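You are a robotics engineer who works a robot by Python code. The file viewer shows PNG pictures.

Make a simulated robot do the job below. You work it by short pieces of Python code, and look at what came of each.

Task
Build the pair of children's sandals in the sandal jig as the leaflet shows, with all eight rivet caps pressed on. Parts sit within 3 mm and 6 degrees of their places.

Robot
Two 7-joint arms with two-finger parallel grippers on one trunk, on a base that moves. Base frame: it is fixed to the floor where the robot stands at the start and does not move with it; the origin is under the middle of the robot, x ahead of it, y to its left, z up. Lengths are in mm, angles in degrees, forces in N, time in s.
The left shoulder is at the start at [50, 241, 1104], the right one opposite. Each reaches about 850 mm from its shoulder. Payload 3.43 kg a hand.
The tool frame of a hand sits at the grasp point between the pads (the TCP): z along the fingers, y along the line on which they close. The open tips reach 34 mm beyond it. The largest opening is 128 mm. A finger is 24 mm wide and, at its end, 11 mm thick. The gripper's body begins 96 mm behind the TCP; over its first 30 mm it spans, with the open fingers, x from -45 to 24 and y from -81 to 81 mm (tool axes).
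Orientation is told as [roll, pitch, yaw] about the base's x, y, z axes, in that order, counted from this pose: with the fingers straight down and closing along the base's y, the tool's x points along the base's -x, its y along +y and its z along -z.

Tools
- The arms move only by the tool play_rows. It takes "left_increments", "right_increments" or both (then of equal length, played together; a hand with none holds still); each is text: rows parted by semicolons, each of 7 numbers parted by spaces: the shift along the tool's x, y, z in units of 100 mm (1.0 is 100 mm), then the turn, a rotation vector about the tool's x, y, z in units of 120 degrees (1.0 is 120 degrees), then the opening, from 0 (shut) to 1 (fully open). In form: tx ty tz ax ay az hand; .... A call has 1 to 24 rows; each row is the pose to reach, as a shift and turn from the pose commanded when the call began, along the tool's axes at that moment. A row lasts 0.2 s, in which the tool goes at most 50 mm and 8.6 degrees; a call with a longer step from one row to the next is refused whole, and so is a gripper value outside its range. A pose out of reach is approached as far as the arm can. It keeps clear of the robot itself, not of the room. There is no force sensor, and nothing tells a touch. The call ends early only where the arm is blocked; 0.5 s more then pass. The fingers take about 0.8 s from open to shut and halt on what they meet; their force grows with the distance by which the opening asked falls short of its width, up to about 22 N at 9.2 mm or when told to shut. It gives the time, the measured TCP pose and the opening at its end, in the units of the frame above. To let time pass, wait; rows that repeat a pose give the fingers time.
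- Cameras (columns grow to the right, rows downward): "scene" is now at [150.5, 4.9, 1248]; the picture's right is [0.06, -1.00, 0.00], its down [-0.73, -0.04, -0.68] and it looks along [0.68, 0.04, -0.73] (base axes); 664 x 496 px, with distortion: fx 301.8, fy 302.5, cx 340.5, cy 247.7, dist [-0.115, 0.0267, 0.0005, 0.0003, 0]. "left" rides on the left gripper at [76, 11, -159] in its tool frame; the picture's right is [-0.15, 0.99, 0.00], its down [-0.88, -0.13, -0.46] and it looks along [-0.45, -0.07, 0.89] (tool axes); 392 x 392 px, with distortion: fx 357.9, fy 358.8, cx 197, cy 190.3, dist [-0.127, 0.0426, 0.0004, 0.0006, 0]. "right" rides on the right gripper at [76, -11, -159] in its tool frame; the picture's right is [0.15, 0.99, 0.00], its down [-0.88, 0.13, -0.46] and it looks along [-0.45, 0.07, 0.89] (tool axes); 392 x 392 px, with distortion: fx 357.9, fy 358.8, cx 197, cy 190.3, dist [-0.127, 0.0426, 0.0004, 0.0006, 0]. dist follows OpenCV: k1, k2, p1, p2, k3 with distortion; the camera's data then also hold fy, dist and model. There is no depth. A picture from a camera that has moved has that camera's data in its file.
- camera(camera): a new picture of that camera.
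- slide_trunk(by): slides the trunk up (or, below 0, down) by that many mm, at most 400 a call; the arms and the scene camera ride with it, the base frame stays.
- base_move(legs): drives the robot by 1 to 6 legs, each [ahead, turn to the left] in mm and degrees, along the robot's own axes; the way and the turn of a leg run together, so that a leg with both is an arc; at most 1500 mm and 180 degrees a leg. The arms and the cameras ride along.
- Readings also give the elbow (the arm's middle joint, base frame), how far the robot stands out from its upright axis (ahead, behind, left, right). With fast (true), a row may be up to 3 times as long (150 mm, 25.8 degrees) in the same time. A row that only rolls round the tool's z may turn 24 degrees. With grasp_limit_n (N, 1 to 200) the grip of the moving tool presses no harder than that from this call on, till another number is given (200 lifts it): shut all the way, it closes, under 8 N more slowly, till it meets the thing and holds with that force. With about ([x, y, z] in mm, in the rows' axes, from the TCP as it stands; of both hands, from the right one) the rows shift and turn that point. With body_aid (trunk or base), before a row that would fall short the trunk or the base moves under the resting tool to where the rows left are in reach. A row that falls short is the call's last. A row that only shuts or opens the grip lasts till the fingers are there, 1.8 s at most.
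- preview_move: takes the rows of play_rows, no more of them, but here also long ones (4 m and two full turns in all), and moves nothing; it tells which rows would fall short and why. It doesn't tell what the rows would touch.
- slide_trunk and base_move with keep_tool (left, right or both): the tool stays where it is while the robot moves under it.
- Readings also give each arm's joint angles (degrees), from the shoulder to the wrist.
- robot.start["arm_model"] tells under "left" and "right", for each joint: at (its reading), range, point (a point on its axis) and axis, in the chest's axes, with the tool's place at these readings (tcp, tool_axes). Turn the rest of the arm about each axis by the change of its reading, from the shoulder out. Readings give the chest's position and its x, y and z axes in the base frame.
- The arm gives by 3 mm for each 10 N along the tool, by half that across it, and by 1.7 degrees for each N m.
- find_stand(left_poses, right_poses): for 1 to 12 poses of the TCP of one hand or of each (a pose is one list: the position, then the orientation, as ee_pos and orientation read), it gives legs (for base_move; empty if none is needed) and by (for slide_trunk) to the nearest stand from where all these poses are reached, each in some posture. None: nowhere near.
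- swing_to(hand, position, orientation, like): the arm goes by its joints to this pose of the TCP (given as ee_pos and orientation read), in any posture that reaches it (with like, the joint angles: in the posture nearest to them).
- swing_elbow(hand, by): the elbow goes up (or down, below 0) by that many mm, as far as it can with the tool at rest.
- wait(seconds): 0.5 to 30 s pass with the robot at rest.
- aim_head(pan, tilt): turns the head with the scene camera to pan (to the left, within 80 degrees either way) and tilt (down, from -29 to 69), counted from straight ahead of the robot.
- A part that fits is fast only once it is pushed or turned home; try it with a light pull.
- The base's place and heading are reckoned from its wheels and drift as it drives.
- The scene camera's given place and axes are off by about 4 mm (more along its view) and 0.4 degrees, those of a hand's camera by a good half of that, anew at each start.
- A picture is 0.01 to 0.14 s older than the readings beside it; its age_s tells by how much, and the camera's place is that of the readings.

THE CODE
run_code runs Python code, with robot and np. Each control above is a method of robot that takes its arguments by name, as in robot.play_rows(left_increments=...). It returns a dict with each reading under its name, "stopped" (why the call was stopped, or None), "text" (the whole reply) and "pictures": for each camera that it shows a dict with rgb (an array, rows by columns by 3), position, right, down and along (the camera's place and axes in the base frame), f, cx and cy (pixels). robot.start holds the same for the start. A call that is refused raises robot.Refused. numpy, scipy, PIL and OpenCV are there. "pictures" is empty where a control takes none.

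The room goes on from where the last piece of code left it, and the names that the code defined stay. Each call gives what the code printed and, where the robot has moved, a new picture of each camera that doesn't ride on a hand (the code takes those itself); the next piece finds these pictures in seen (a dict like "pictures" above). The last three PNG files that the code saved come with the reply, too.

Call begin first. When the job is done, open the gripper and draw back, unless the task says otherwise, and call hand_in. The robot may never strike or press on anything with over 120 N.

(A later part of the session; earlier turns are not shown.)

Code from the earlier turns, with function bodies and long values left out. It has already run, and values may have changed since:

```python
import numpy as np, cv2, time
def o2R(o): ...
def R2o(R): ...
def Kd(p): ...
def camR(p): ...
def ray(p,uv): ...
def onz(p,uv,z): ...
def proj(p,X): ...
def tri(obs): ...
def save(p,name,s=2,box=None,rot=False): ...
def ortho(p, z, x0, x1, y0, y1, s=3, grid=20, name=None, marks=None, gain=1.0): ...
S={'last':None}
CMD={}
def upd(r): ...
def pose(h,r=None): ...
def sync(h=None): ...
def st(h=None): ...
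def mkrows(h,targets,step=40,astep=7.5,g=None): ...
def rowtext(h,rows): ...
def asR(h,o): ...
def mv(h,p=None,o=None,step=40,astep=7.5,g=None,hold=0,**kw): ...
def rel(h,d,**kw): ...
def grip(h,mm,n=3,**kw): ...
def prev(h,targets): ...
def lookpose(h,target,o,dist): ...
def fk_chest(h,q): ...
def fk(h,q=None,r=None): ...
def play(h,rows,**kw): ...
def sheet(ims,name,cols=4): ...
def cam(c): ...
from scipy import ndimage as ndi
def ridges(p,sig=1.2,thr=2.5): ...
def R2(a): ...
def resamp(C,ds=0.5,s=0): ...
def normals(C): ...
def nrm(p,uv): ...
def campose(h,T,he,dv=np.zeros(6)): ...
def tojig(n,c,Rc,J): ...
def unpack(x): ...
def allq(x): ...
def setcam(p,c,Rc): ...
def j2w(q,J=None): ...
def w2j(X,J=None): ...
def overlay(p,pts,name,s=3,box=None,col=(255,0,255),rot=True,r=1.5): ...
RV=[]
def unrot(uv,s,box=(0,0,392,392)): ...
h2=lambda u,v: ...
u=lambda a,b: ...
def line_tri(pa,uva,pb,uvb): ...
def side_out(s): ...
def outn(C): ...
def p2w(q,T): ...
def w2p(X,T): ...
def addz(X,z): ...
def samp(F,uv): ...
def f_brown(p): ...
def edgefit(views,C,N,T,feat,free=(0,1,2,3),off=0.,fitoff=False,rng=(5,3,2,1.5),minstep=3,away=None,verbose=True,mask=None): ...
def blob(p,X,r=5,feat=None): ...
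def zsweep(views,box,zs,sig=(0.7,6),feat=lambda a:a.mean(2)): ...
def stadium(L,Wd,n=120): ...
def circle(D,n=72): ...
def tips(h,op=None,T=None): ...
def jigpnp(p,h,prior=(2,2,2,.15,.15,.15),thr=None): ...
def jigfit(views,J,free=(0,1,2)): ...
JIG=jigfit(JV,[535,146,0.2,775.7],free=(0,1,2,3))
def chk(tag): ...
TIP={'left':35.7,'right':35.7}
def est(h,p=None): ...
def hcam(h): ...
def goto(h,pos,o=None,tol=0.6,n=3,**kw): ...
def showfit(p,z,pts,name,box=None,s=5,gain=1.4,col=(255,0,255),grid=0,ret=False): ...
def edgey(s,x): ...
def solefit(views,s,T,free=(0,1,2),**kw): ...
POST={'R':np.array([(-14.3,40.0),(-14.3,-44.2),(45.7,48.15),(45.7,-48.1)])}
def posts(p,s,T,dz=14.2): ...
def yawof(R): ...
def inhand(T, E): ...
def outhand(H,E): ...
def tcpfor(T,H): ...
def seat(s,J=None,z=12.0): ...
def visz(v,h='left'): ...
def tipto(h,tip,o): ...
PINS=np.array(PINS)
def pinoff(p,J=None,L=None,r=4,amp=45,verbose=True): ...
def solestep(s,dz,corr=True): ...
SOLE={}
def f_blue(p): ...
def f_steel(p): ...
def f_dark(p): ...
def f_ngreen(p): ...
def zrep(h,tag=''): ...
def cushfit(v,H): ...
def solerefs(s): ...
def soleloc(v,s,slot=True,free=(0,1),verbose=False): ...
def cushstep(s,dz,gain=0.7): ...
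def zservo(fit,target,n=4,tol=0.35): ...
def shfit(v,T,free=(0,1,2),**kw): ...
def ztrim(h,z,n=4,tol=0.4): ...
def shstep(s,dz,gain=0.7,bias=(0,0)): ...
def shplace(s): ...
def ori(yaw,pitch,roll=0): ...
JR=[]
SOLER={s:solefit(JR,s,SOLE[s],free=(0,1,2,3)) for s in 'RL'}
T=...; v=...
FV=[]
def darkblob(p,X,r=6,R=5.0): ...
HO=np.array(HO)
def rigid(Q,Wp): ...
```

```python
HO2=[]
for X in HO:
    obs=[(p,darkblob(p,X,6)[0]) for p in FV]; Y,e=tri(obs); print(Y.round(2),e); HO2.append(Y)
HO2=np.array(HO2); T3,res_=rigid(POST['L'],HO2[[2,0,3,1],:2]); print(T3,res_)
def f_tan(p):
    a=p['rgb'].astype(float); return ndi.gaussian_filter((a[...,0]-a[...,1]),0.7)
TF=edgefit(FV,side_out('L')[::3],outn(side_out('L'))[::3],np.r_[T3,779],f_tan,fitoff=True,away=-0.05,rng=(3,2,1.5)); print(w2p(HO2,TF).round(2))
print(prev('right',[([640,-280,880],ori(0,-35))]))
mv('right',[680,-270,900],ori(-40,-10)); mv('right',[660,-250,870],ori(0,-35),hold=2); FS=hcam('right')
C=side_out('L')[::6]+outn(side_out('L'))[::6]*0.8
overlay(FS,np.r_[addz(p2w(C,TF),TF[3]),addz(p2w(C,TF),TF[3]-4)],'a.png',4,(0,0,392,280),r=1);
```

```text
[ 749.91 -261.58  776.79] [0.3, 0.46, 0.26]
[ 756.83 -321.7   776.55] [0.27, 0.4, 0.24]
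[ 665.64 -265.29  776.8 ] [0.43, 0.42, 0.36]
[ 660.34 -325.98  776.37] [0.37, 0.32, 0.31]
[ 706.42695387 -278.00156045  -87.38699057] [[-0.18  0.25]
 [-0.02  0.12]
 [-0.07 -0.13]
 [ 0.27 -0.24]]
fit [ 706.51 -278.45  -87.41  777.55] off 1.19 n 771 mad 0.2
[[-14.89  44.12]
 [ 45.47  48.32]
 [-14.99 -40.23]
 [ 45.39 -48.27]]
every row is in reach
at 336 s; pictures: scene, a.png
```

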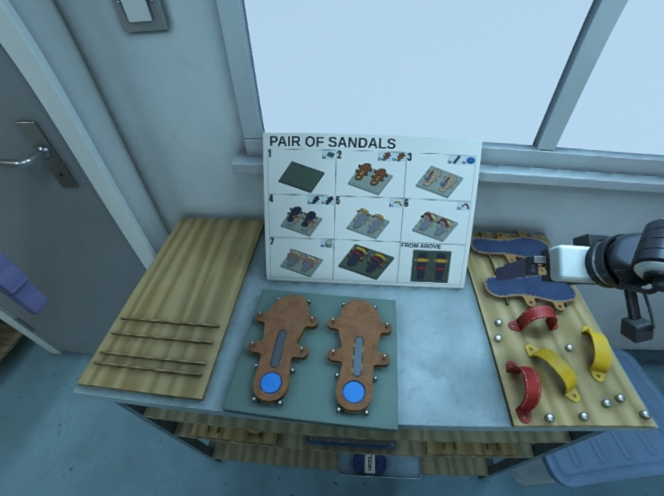

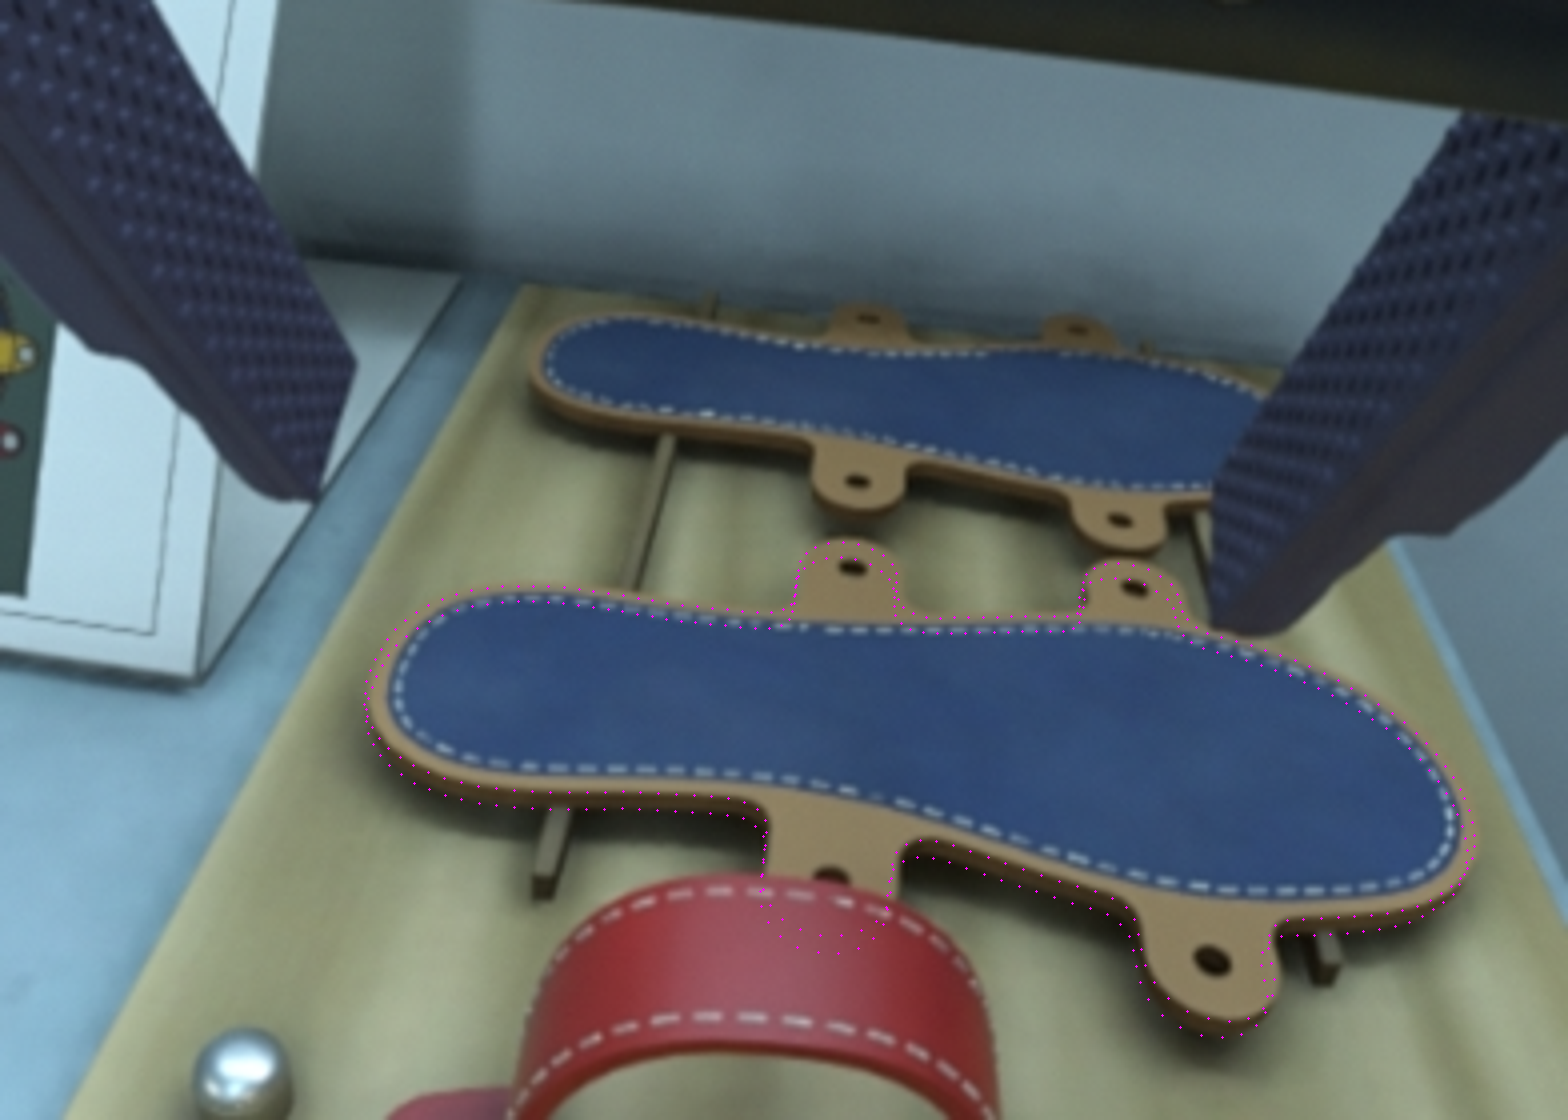

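```python
HOLE={'L':np.array([(-14.9,-40.2),(-14.9,44.1),(45.4,-48.3),(45.4,48.3)])}; HOLE['R']=HOLE['L']*[1,-1]
mv('right',[620,-150,930],[0,0,0],g=72/128)
REF={}
for s in 'LR':
    g=p2w([15,0],SOLER[s]); mv('right',[*g,880]); mv('right',[*g,848],step=15,hold=2); v=hcam('right'); REF[s]=v
    T=solefit([v],s,SOLER[s]); v['sole']=T
    print(s,(T-SOLER[s]).round(2),w2p(posts(v,s,T),T).round(2).tolist()); pinoff(v)
    rel('right',[0,0,40])
sheet([overlay(REF[s],np.c_[j2w(PINS[:,:2]),PINS[:,2]+JIG[3]],None,2,(0,0,392,280)) for s in 'LR'],'b.png',2)
TF[3]=777.2; g=p2w([15,0.9],TF)
mv('right',[620,-150,930],[0,0,-20],g=90/128); mv('right',[*g,890],[0,0,TF[2]]); mv('right',[*g,835],step=15,hold=1)
def holes(v,s,T,idx=range(4),r=5):
    out=np.full((4,2),np.nan)
    for i in idx:
        X=np.r_[p2w(HOLE[s][i],T),T[3]]; uv,a=darkblob(v,X,r,R=6)
        if a>35: out[i]=onz(v,uv,T[3])[:2]
    return out
def fbfit(v,s,T,free=(0,1,2),**kw): return edgefit([v],side_out(s)[::3],outn(side_out(s))[::3],T,f_tan,free=free,off=1.1,away=-0.08,rng=(3,2,1.2),**kw)
v=hcam('right'); T=fbfit(v,'L',TF); fbfit(v,'L',TF,(0,1,2,3)); print((w2p(holes(v,'L',T),T)-HOLE['L']).round(2))
showfit(v,T[3],np.r_[p2w(side_out('L')[::6],T),tips('right')[:,:2]],'a.png',gain=1.2);
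```

```text
fit [533.82 211.4   -0.03 787.68] off 1.3 n 262 mad 0.1
L [-0.23  0.5  -0.01  0.  ] [[-14.71, -40.22], [-14.74, 43.39], [nan, nan], [45.11, 47.52]]
[[92.3, 34.4, -0.1, 0.4, 151.1], [91.4, 94.1, -0.4, 0.5, 132.0], [-46.3, -36.8, -0.1, 0.5, 192.5], [-46.3, 36.8, -0.3, -0.0, 149.3], [-45.8, 98.5, -0.5, -0.1, 65.7]]
fit [534.15  77.24  -0.05 787.35] off 1.3 n 261 mad 0.1
R [-0.85  0.14  0.03  0.  ] [[-14.84, 39.49], [-14.77, -44.28], [45.18, 47.68], [nan, nan]]
[[92.3, -34.4, -0.6, 0.0, 129.8], [91.4, -94.1, -0.4, -0.1, 140.4], [91.4, 94.1, -1.0, -0.2, 94.2], [-46.3, -36.8, -0.8, -0.5, 91.6], [-46.3, 36.8, -1.0, -1.1, 123.0], [-45.8, -98.5, -0.5, -0.5, 130.1]]
fit [ 706.59 -278.5   -87.4   777.2 ] off 1.1 n 278 mad 0.19
fit [ 706.52 -278.18  -87.39  777.84] off 1.1 n 277 mad 0.1
[[-0.05  0.22]
 [-0.05 -0.06]
 [-1.26 -2.61]
 [-0.27 -0.31]]
at 350 s; pictures: scene, b.png, a.png
```

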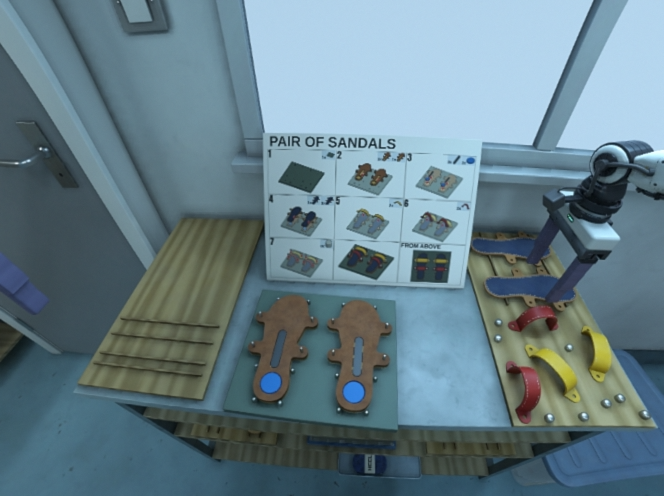

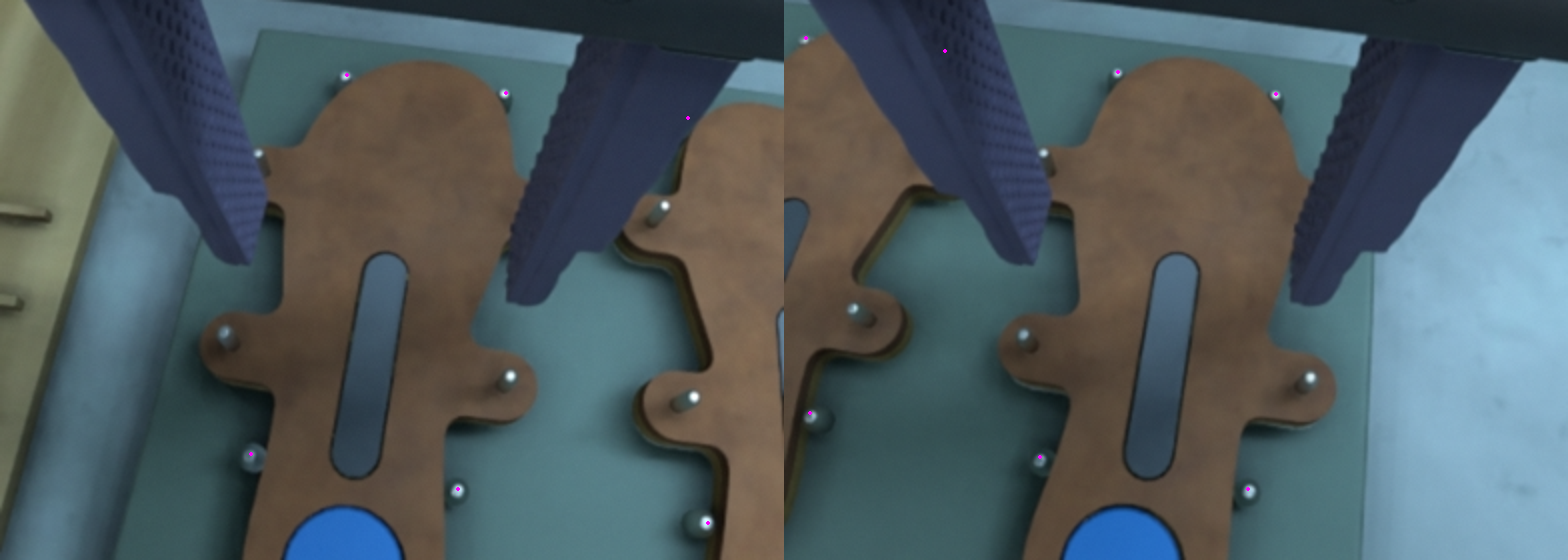

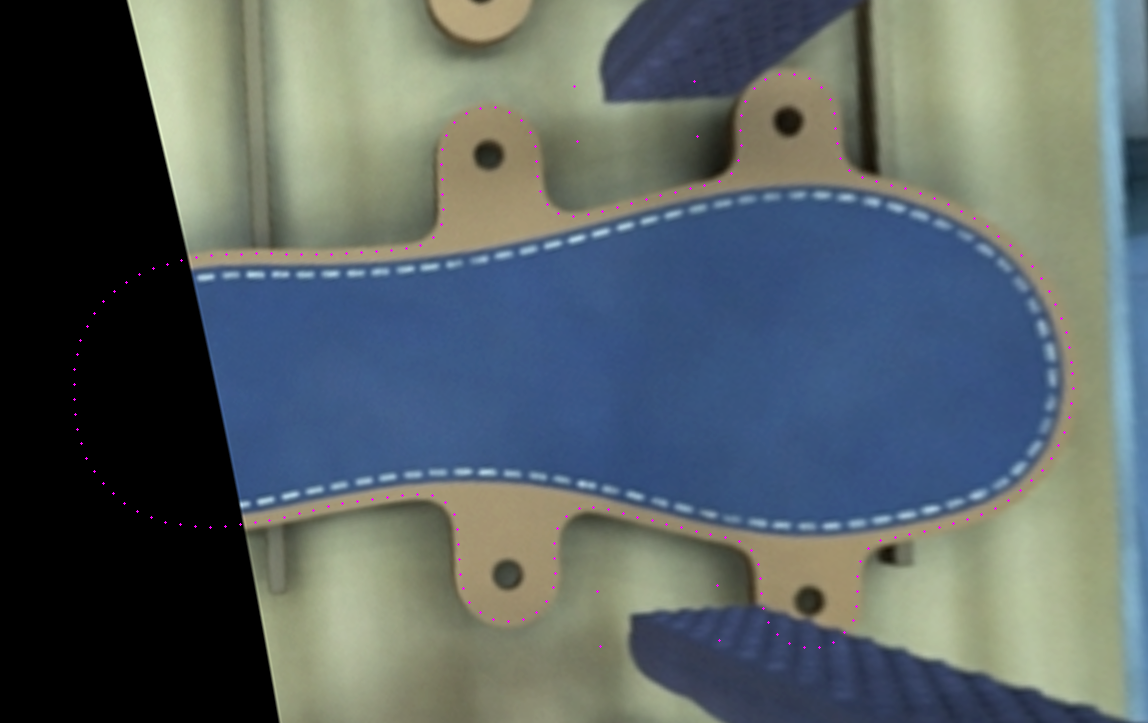

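```python
SOLEP={'L':np.array([534.1,211.14,-0.03,787.6]),'R':np.array([534.85,77.6,-0.07,787.6])}
T[3]=777.5; g=p2w([15.3,0.9],T)
rel('right',np.r_[g-v['est'][0][:2],-15],step=8,g=84/128,hold=1); rel('right',np.r_[(g-est('right')[0][:2])*0.7,809.3-820],step=6,hold=1)
v0=hcam('right'); T0=fbfit(v0,'L',T,(0,1,2,3)); zrep('right',inhand(T0,v0['est']).round(2))
print(grip('right',0,n=5,grasp_limit_n=200)); v1=hcam('right'); T1=fbfit(v1,'L',T0,(0,1,2,3)); H=inhand(T1,v1['est']); print(H)
rel('right',[0,0,12],step=5); rel('right',[0,0,30],step=15,hold=1); v2=hcam('right'); T2=fbfit(v2,'L',outhand(H,v2['est']),(0,1,2,3)); print(inhand(T2,v2['est'])); print((w2p(holes(v2,'L',T2,(0,1)),T2)-HOLE['L']).round(2))
sheet([overlay(q,None,None,2,(0,0,392,280)) for q in (v0,v1,v2)],'a.png',2)
```

```text
fit [ 706.52 -278.03  -87.44  778.29] off 1.1 n 250 mad 0.1
[-15.41  -0.41  -0.09 -30.54] cmd [ 708.6 -295.2  809.3] read [ 706.9 -293.3  808.3] fk [ 708.2 -293.8  809.1]
70.7
fit [ 706.73 -277.81  -87.41  778.5 ] off 1.1 n 237 mad 0.11
[-15.60749762  -0.36392815  -0.05990378 -30.36303515]
fit [ 708.08 -278.61  -87.41  821.38] off 1.1 n 235 mad 0.1
[-15.53201694  -0.37769064  -0.08720294 -30.69462526]
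[[0.82 0.03]
 [1.59 1.03]
 [ nan  nan]
 [ nan  nan]]
at 355 s; pictures: scene, a.png
```

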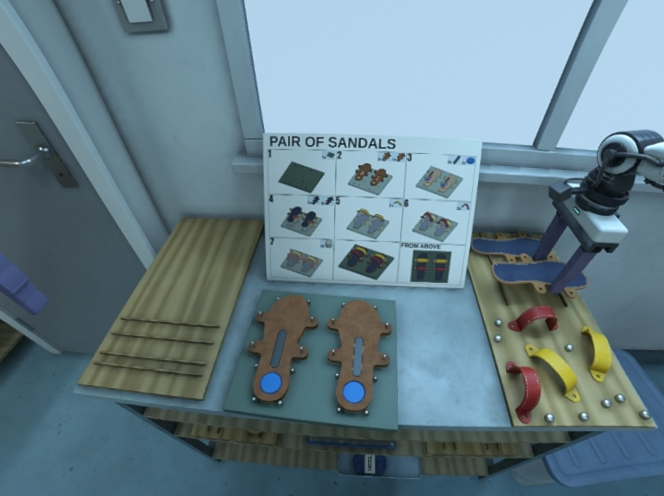

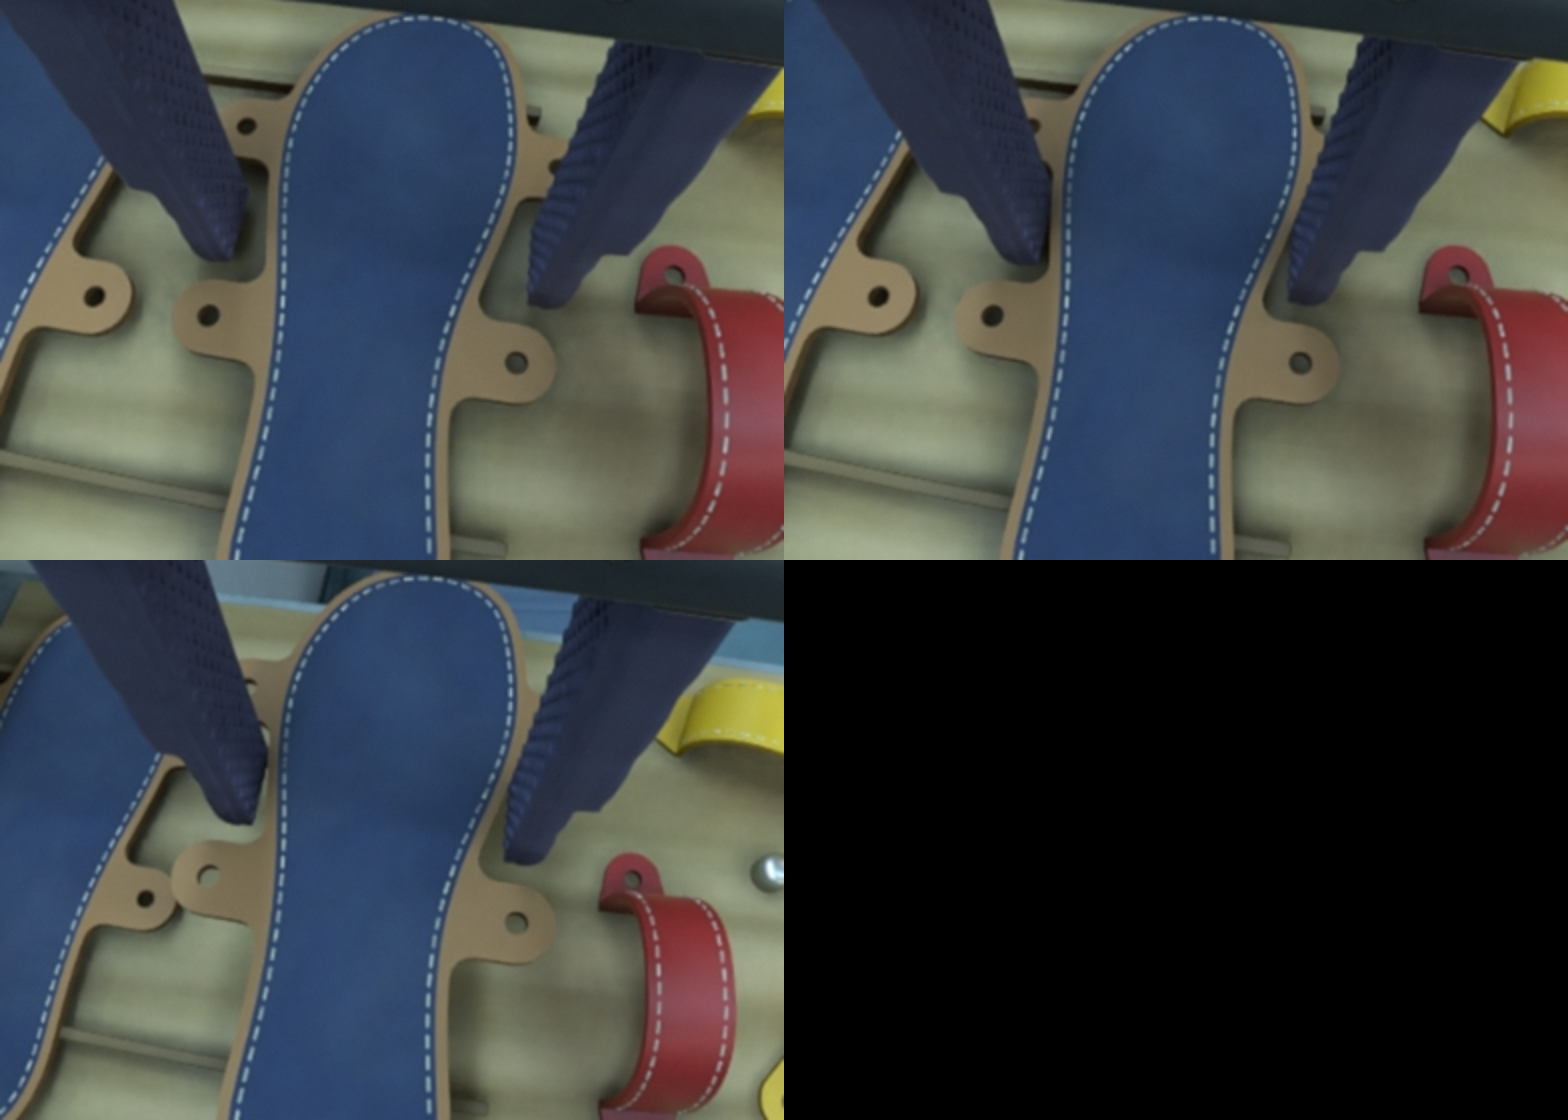

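```python
H[3]=-31.0; T1=fbfit(v1,'L',outhand(H,v1['est'])); print((w2p(holes(v1,'L',T1,(0,1)),T1)-HOLE['L']).round(2)[:2]); H=inhand(T1,v1['est']); print(H)
def fbstep(s,dz,gain=0.7):
    v=hcam('right'); d=pinoff(v); Ts=SOLEP[s]+np.r_[d,0,0]; T=outhand(H,v['est']); T2=fbfit(v,s,T,verbose=False); e=T[:3]-Ts[:3]
    print('err',e.round(2),'gap',(T[3]-4.5-Ts[3]).round(1),'dH',(inhand(T2,v['est'])-H).round(2),end=' '); zrep('right')
    if dz is not None:
        o=R2o(CMD['right'][1]); o[2]-=e[2]*gain
        mv('right',CMD['right'][0]+np.r_[-e[:2]*gain,dz],o,step=5,hold=1)
    return v,e
pos,o=tcpfor(SOLEP['L']+[0,0,0,4.5],H); print(pos,o)
rel('right',[0,0,45],step=25); mv('right',[600,-150,900],[0,0,-40],step=30,astep=6); mv('right',pos+[0,0,65],o,step=30,astep=6); mv('right',pos+[0,0,23],step=15,hold=2)
v,e=fbstep('L',None); overlay(v,np.c_[j2w(PINS[:,:2]),PINS[:,2]+JIG[3]],'a.png',3,(0,0,392,280));
```

```text
fit [ 706.8  -278.13  -87.43  777.86] off 1.1 n 234 mad 0.19
[[ 0.06  0.12]
 [ 0.04 -0.13]]
[-15.28423567  -0.3107503   -0.08166386 -31.        ]
[549.38394925 211.46453203 823.1       ] [0, 0, np.float64(0.05166385935189169)]
[[-46.3, -36.8, -0.7, -0.1, 163.0], [-46.3, 36.8, -0.9, -0.9, 121.3]]
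err [-1.08  0.86 -0.06] gap 23.4 dH [ 0.22 -0.02 -0.05  0.  ]  cmd [549.4 211.5 846.1] read [546.9 211.9 847.3] fk [547.2 211.6 845.6]
at 362 s; pictures: scene, a.png
```

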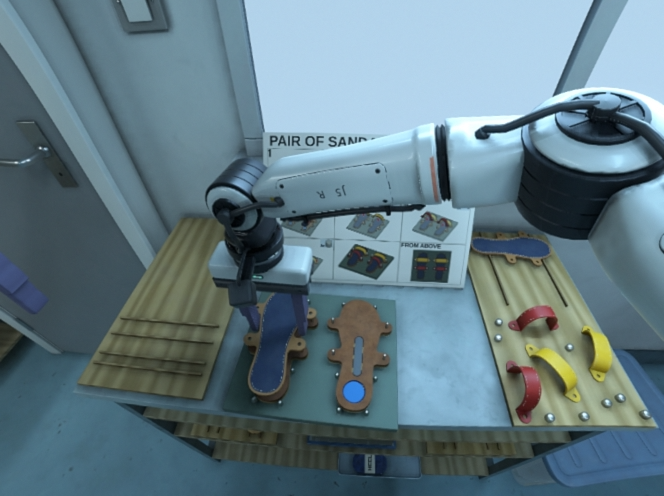

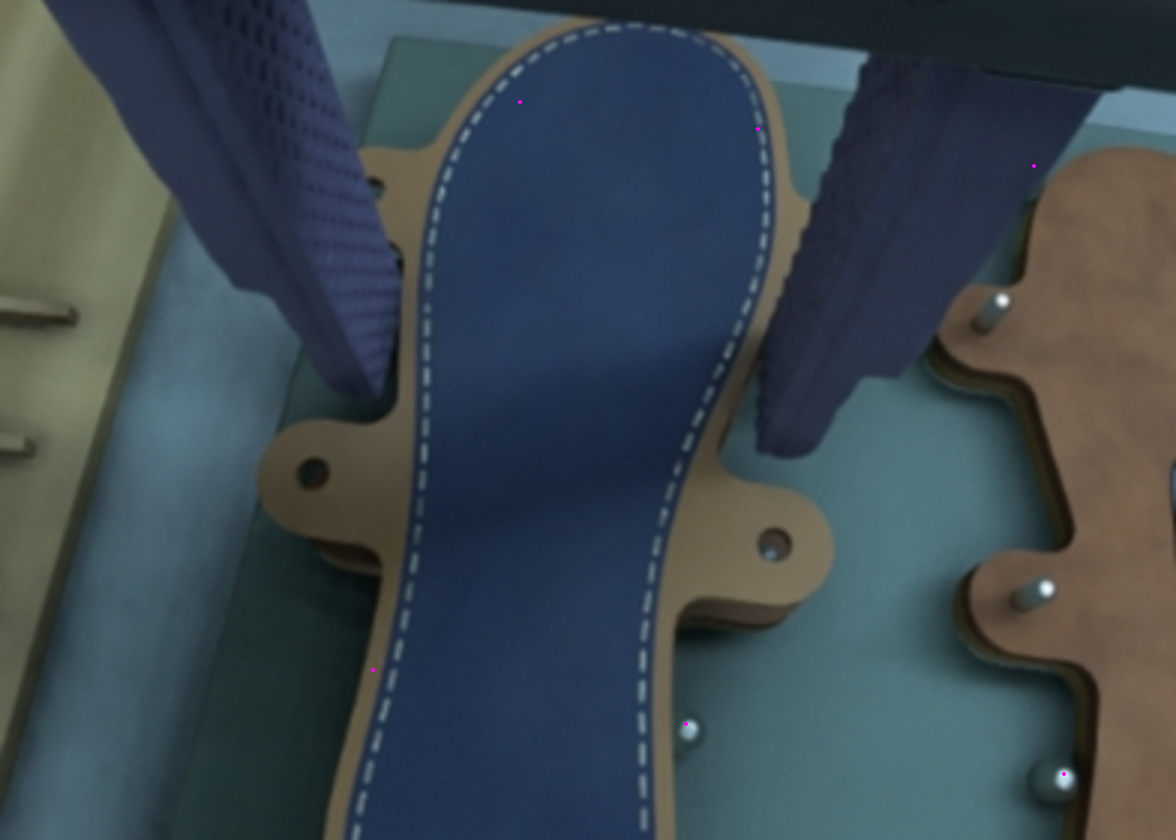

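```python
fbstep('L',-6)
for i in range(4):
    v,e=fbstep('L',None)
    if np.linalg.norm(e[:2])<0.6 and abs(e[2])<0.35: break
    fbstep('L',0)
ims=[v]
for dz in (-3,-3):
    rel('right',[0,0,dz],step=3,hold=1); v,e=fbstep('L',None); ims.append(v)
sheet([overlay(q,None,None,4,(90,50,340,170)) for q in ims],'a.png',1)
```

```text
[[-46.3, -36.8, -0.7, -0.1, 159.5], [-46.3, 36.8, -0.8, -0.9, 119.5]]
err [-1.09  0.86 -0.06] gap 23.4 dH [ 0.22 -0.   -0.04  0.  ]  cmd [549.4 211.5 846.1] read [546.9 211.9 847.3] fk [547.2 211.6 845.6]
[[-46.3, -36.8, -0.3, -0.4, 190.0], [-46.3, 36.8, -0.6, -1.1, 128.4]]
err [ 0.47  0.27 -0.02] gap 17.1 dH [ 0.2  -0.04 -0.04  0.  ]  cmd [550.1 210.9 840.1] read [550.4 210.8 840.1] fk [548.7 210.7 839.1]
[[91.4, 94.1, 4.1, 0.6, 55.7], [-46.3, -36.8, -0.5, 0.0, 186.7], [-46.3, 36.8, -0.7, -0.6, 121.8]]
err [ 0.4   0.35 -0.01] gap 14.4 dH [ 0.21 -0.03 -0.07  0.  ]  cmd [550.1 210.9 837.1] read [549.6 211.9 837.7] fk [548.5 211.2 836.2]
[[91.4, 94.1, 1.7, -0.7, 61.0], [-46.3, -36.8, -0.4, -0.3, 167.2], [-46.3, 36.8, -0.6, -1.1, 139.9]]
err [0.37 0.23 0.01] gap 10.9 dH [ 0.22 -0.03 -0.06  0.  ]  cmd [550.1 210.9 834.1] read [550.6 210.6 834.6] fk [548.3 211.3 833.4]
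at 364 s; pictures: scene, a.png
```

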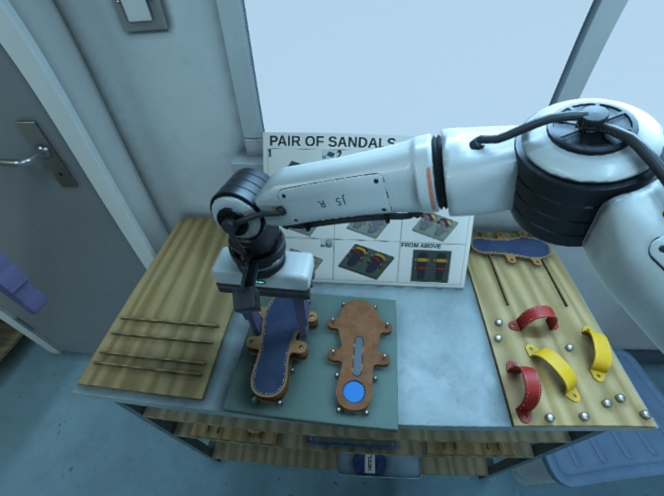

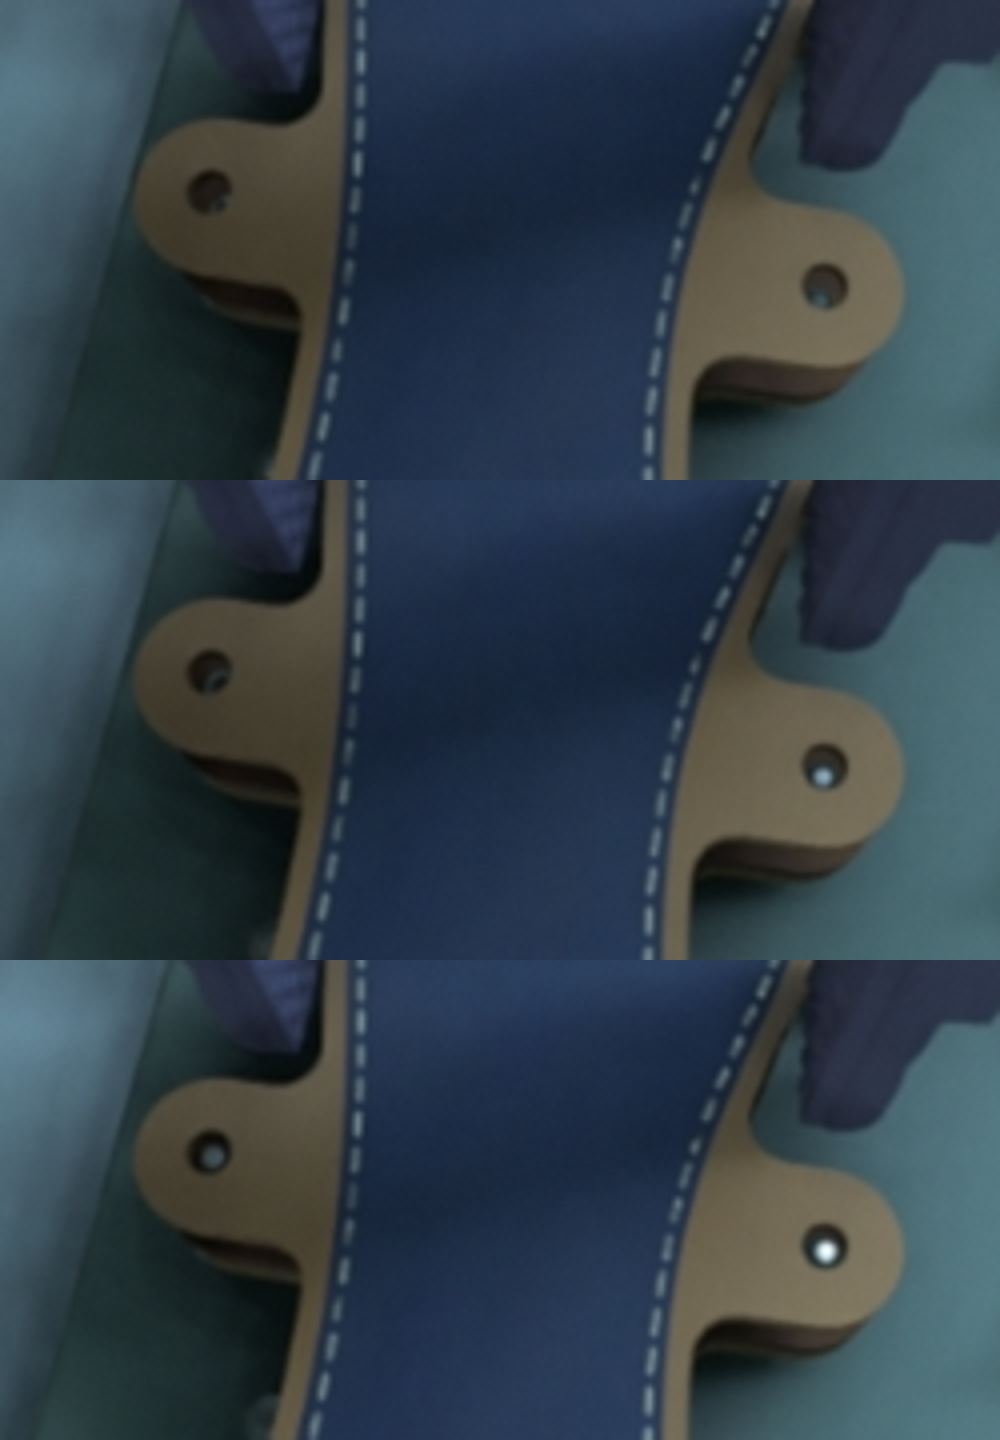

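```python
rel('right',[-0.2,-0.1,-5],step=3,hold=1); fbstep('L',None); rel('right',[0,0,-4.3],step=3,hold=1); v,e=fbstep('L',None)
grip('right',84,n=3); rel('right',[0,0,25],step=8); rel('right',[0,0,30],step=20,g=100/128,hold=1); v2=hcam('right')
d=pinoff(v2); T=fbfit(v2,'L',SOLEP['L']+np.r_[d,0,4.5],(0,1,2,3)); print((T-SOLEP['L']-np.r_[d,0,0]).round(2))
sheet([overlay(q,None,None,2.2,(0,0,392,280)) for q in (v,v2)],'a.png',2)
```

```text
[[91.4, 94.1, -2.7, -1.0, 57.4], [-46.3, -36.8, -0.6, -0.2, 194.4], [-46.3, 36.8, -0.8, -1.0, 135.3]]
err [-0.3   0.84 -0.03] gap 6.0 dH [ 0.27 -0.09 -0.05  0.  ]  cmd [549.9 210.8 829.1] read [548.  212.5 829.6] fk [548.4 211.4 828.5]
[[92.3, 34.4, -0.6, -0.3, 125.3], [-46.3, -36.8, -0.4, 0.0, 197.2], [-46.3, 36.8, -0.6, -0.7, 151.9]]
err [-0.09  1.35 -0.01] gap 1.9 dH [ 0.26 -0.14 -0.03  0.  ]  cmd [549.9 210.8 824.8] read [550.  213.5 825.5] fk [547.9 212.1 824.1]
[[92.3, 34.4, -1.0, -0.4, 126.5], [91.4, 94.1, -1.3, -0.4, 97.9], [-46.3, -36.8, -0.8, -0.2, 180.5], [-46.3, 36.8, -1.0, -0.9, 127.7], [-45.8, 98.5, -1.1, -0.9, 66.8]]
fit [532.61 211.62  -0.06 792.83] off 1.1 n 285 mad 0.2
[-0.44  1.05 -0.03  5.23]
at 369 s; pictures: scene, a.png
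```

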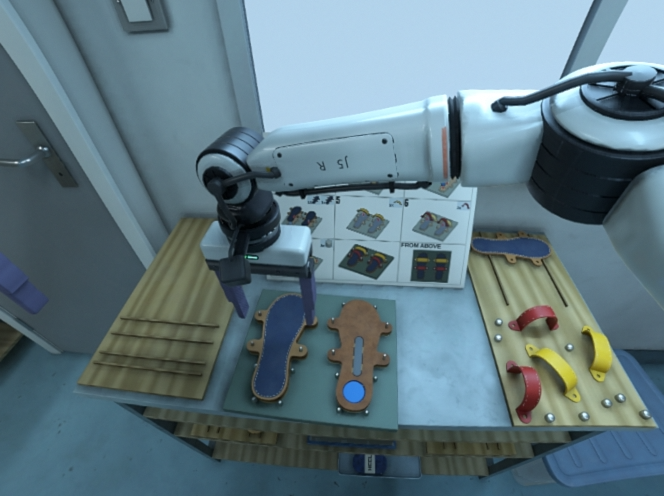

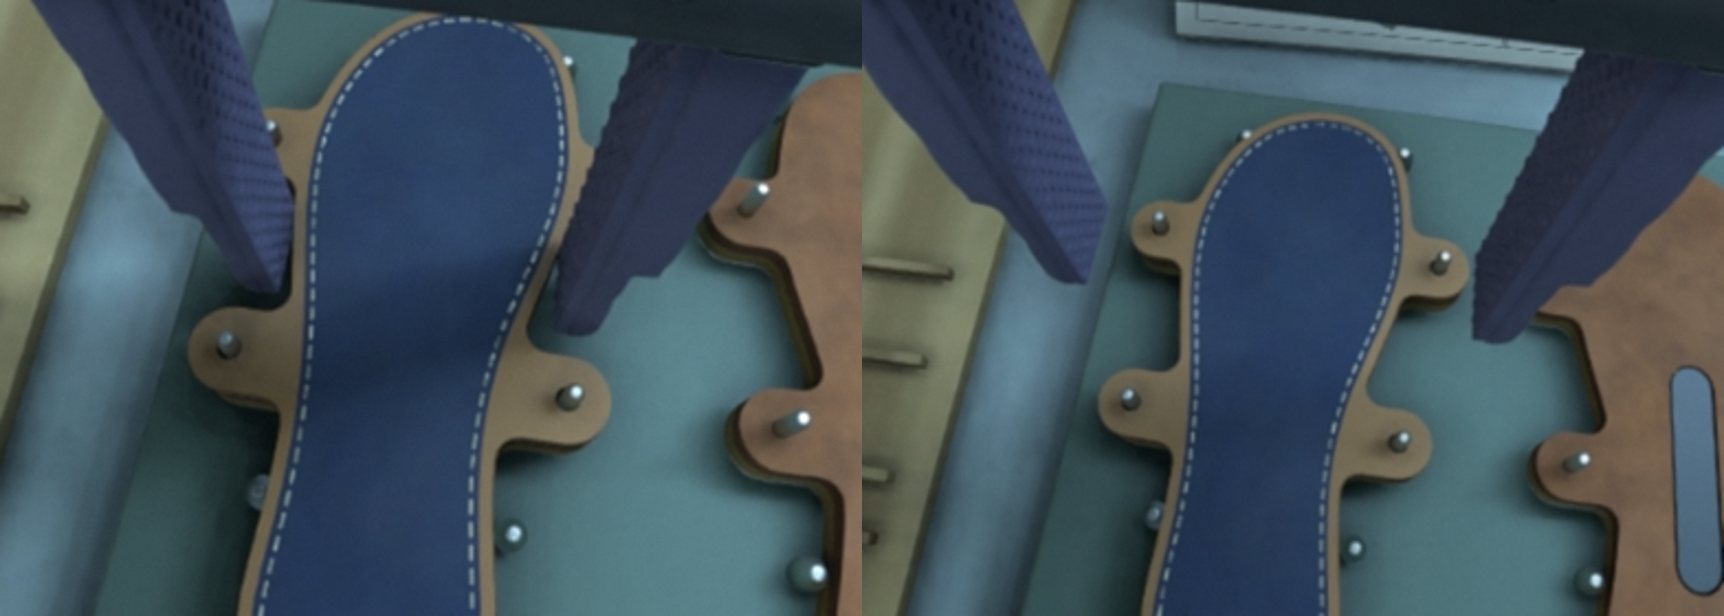

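```python
rel('right',[0,0,30]); mv('right',[600,-150,920],[0,0,0]); mv('right',[720,-275,890],[0,-10,2.5],g=1.0); mv('right',[750,-275,860],hold=2)
v=hcam('right'); TF=edgefit([v],side_out('R')[::3],outn(side_out('R'))[::3],[830,-274,-88,777.6],f_tan,free=(0,1,2),off=1.1,away=-0.08,rng=(6,6,4,3,2,1.2))
print(holes(v,'R',TF).round(1),(w2p(holes(v,'R',TF),TF)-HOLE['R']).round(2)); showfit(v,TF[3],p2w(side_out('R')[::6],TF),'a.png',gain=1.3);
```

```text
fit [ 829.33 -273.72  -87.46  777.6 ] off 1.1 n 214 mad 0.2
[[ 870.2 -256.7]
 [ 783.3 -261. ]
 [ 882.7 -317.4]
 [ 782.  -321.1]] [[-0.27  1.37]
 [ 0.12 -1.28]
 [ 0.62  3.1 ]
 [-0.12 -1.11]]
at 374 s; pictures: scene, a.png
```

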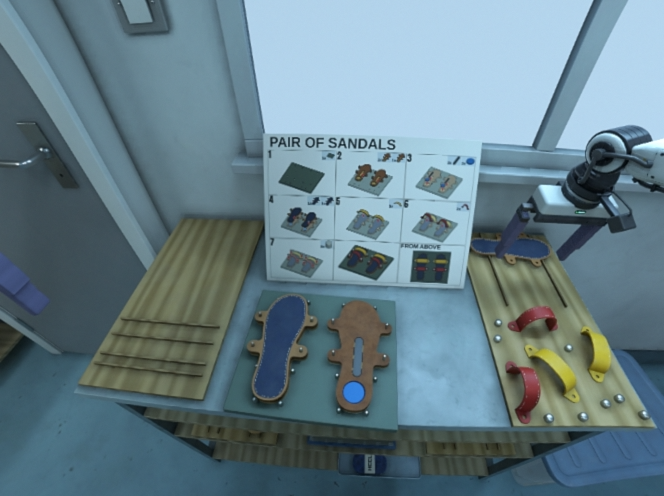

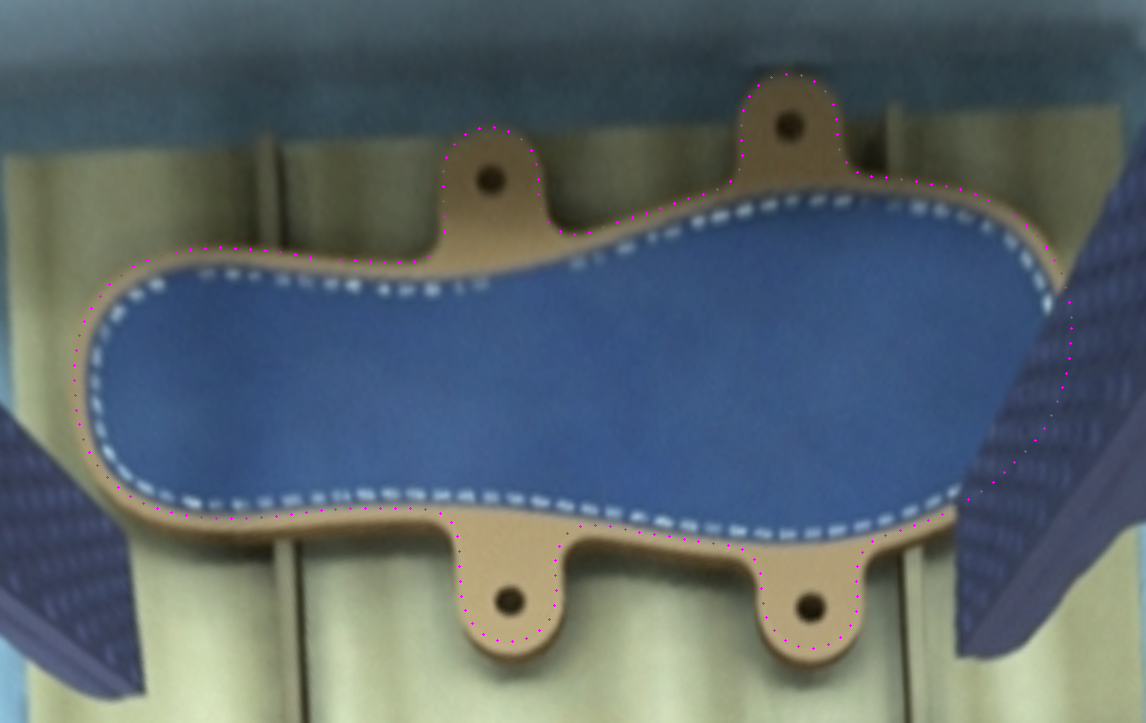

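```python
o=[0,-10,2.5]; pos=tipto('right',[779.5,-261.2,771],o); print(pos,prev('right',[(pos+[0,0,30],o),(pos,o)]))
print(goto('right',pos+[0,0,25],o,g=36/128,step=15,tol=0.8)); rel('right',[0,0,-25],step=8,hold=1); zrep('right'); v1=hcam('right')
print(grip('right',0,n=4)); v2=hcam('right'); zrep('right')
sheet([overlay(q,None,None,2,(0,0,392,280)) for q in (v1,v2)],'a.png',2)
```

```text
[ 773.08113259 -261.4802538   807.43788686] every row is in reach
[-0.92  0.04 -0.22]
 cmd [ 772.9 -262.9  807.4] read [ 773.3 -262.6  807.6] fk [ 774.1 -262.   806.7]
20.3
 cmd [ 772.9 -262.9  807.4] read [ 773.2 -262.5  807.6] fk [ 774.6 -261.8  807.2]
at 380 s; pictures: scene, a.png
```

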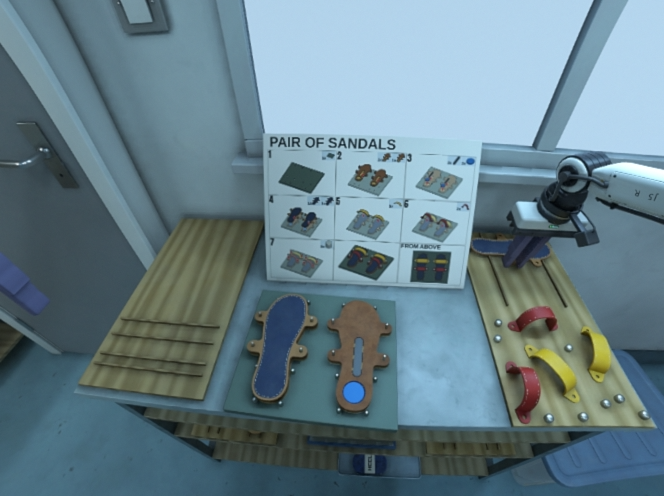

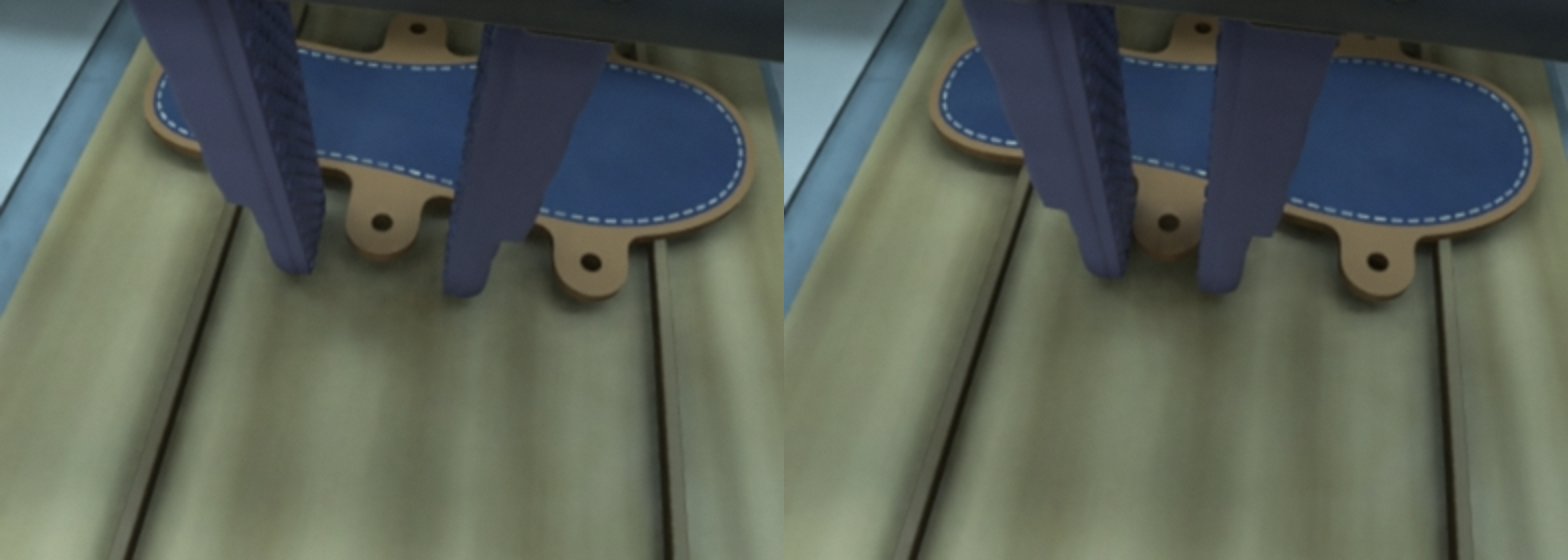

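```python
rel('right',[0,0,1.2],step=5); rel('right',[-108,-4.8,0],step=12,hold=1); rel('right',[0,0,-1.2],step=5)
grip('right',34,n=3); rel('right',[0,0,12],step=6); rel('right',[10,0,60],step=20); 
TF=TF+[-109,-5.5,0,0]; g=p2w([15,-0.9],TF); mv('right',[*g,885],[0,0,TF[2]],g=90/128); mv('right',[*g,835],step=15,hold=1)
v=hcam('right'); T=edgefit([v],side_out('R')[::3],outn(side_out('R'))[::3],TF,f_tan,free=(0,1,2),off=1.1,away=-0.08,rng=(6,4,3,2,1.2)); print((w2p(holes(v,'R',T),T)-HOLE['R']).round(2))
showfit(v,T[3],np.r_[p2w(side_out('R')[::6],T),tips('right')[:,:2]],'a.png',gain=1.2);
```

```text
fit [ 719.55 -277.08  -87.39  777.6 ] off 1.1 n 277 mad 0.2
[[-0.08 -0.18]
 [-0.02  0.11]
 [-0.39 -0.35]
 [-1.49 -2.67]]
at 391 s; pictures: scene, a.png
```

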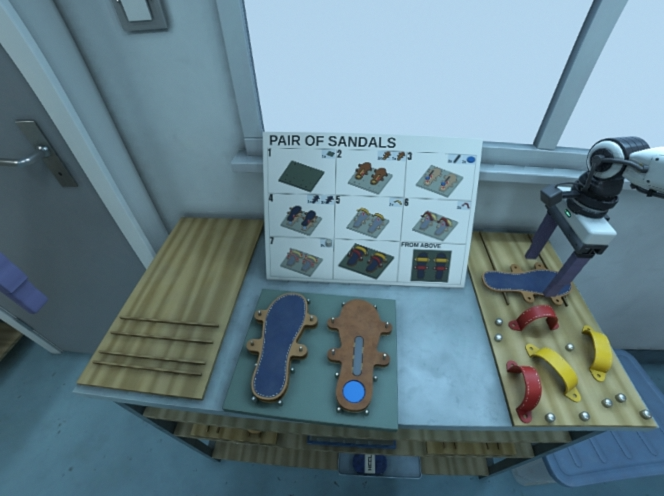

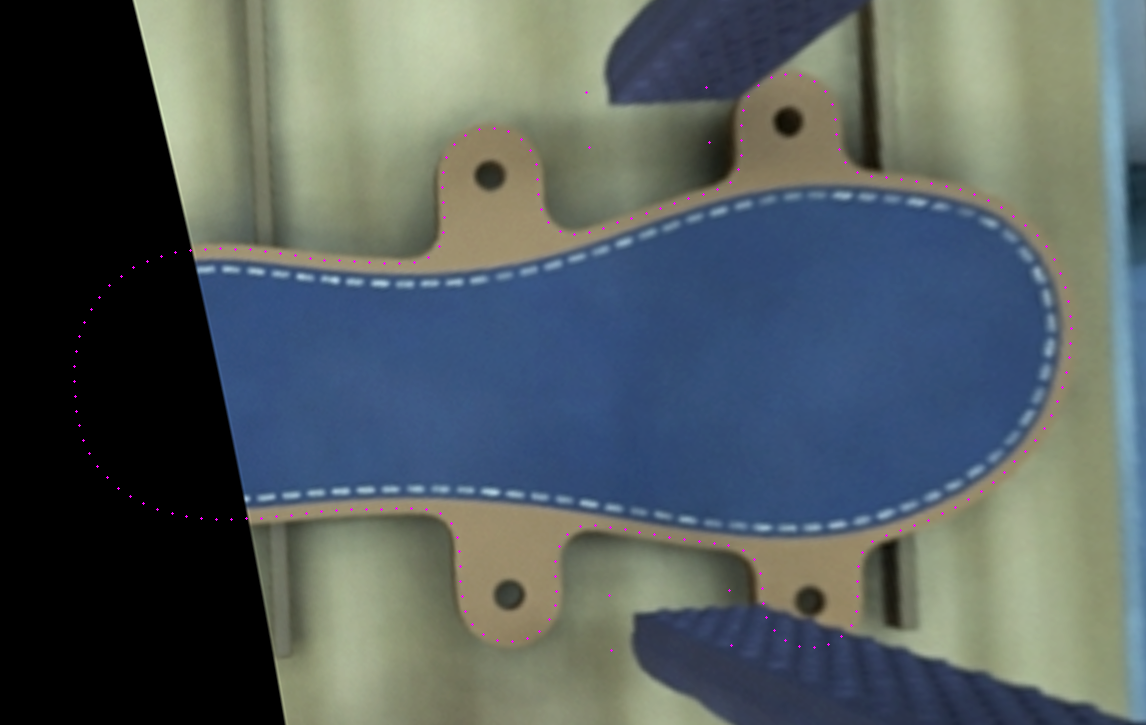

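```python
g=p2w([15.3,-0.9],T)
mv('right',CMD['right'][0]+np.r_[g-v['est'][0][:2],-15],[0,0,T[2]],step=8,g=84/128,hold=1); rel('right',np.r_[(g-est('right')[0][:2])*0.7,809.3-820],step=6,hold=1)
v0=hcam('right'); T0=fbfit(v0,'R',T,(0,1,2,3)); zrep('right',inhand(T0,v0['est']).round(2))
print(grip('right',0,n=5)); v1=hcam('right'); T1=fbfit(v1,'R',T0,(0,1,2,3)); H=inhand(T1,v1['est']); print(H)
H[3]-=0.5; T1=fbfit(v1,'R',outhand(H,v1['est'])); print((w2p(holes(v1,'R',T1,(0,1)),T1)-HOLE['R']).round(2)[:2]); H=inhand(T1,v1['est']); print(H)
rel('right',[0,0,12],step=5); rel('right',[0,0,30],step=15,hold=1); v2=hcam('right'); T2=fbfit(v2,'R',outhand(H,v2['est'])); print(inhand(T2,v2['est']))
assert np.abs(inhand(T2,v2['est'])-H).max()<1
pos,o=tcpfor(SOLEP['R']+[0,0,0,4.5],H); print(pos,o)
rel('right',[-10,0,45],step=25); mv('right',[600,-150,900],[0,0,-40],step=30,astep=6); mv('right',pos+[0,0,65],o,step=30,astep=6); mv('right',pos+[0,0,23],step=15,hold=2)
v,e=fbstep('R',None); overlay(v,np.c_[j2w(PINS[:,:2]),PINS[:,2]+JIG[3]],'a.png',3,(0,0,392,280));
```

```text
fit [ 719.45 -277.07  -87.32  778.7 ] off 1.1 n 248 mad 0.1
[-14.78   1.32   0.01 -30.39] cmd [ 719.1 -294.1  809.3] read [ 718.5 -292.5  809.4] fk [ 719.1 -291.3  807.9]
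70.2
fit [ 719.48 -276.96  -87.3   778.72] off 1.1 n 234 mad 0.1
[-14.79540141   1.10843903   0.03658318 -30.49202083]
fit [ 719.53 -277.21  -87.3   778.22] off 1.1 n 234 mad 0.1
[[ 0.02 -0.2 ]
 [ 0.03 -0.01]]
[-14.54438667   1.14608604   0.03337523 -30.99202083]
fit [ 720.9  -278.79  -87.35  820.01] off 1.1 n 237 mad 0.1
[-14.6453204    1.14643908   0.00653168 -30.99202083]
[549.39229519  76.4276743  823.09202083] [0, 0, np.float64(-0.10337523079093786)]
[[-46.3, -36.8, 0.7, -1.8, 48.2], [-46.3, 36.8, -0.6, -0.8, 107.9], [-45.8, -98.5, -0.3, -0.7, 111.9]]
err [-0.97  2.91  0.12] gap 22.6 dH [ 0.3  -0.03  0.03  0.  ]  cmd [549.4  76.4 846.1] read [547.7  77.9 845.4] fk [548.2  79.7 843.8]
at 402 s; pictures: scene, a.png
```

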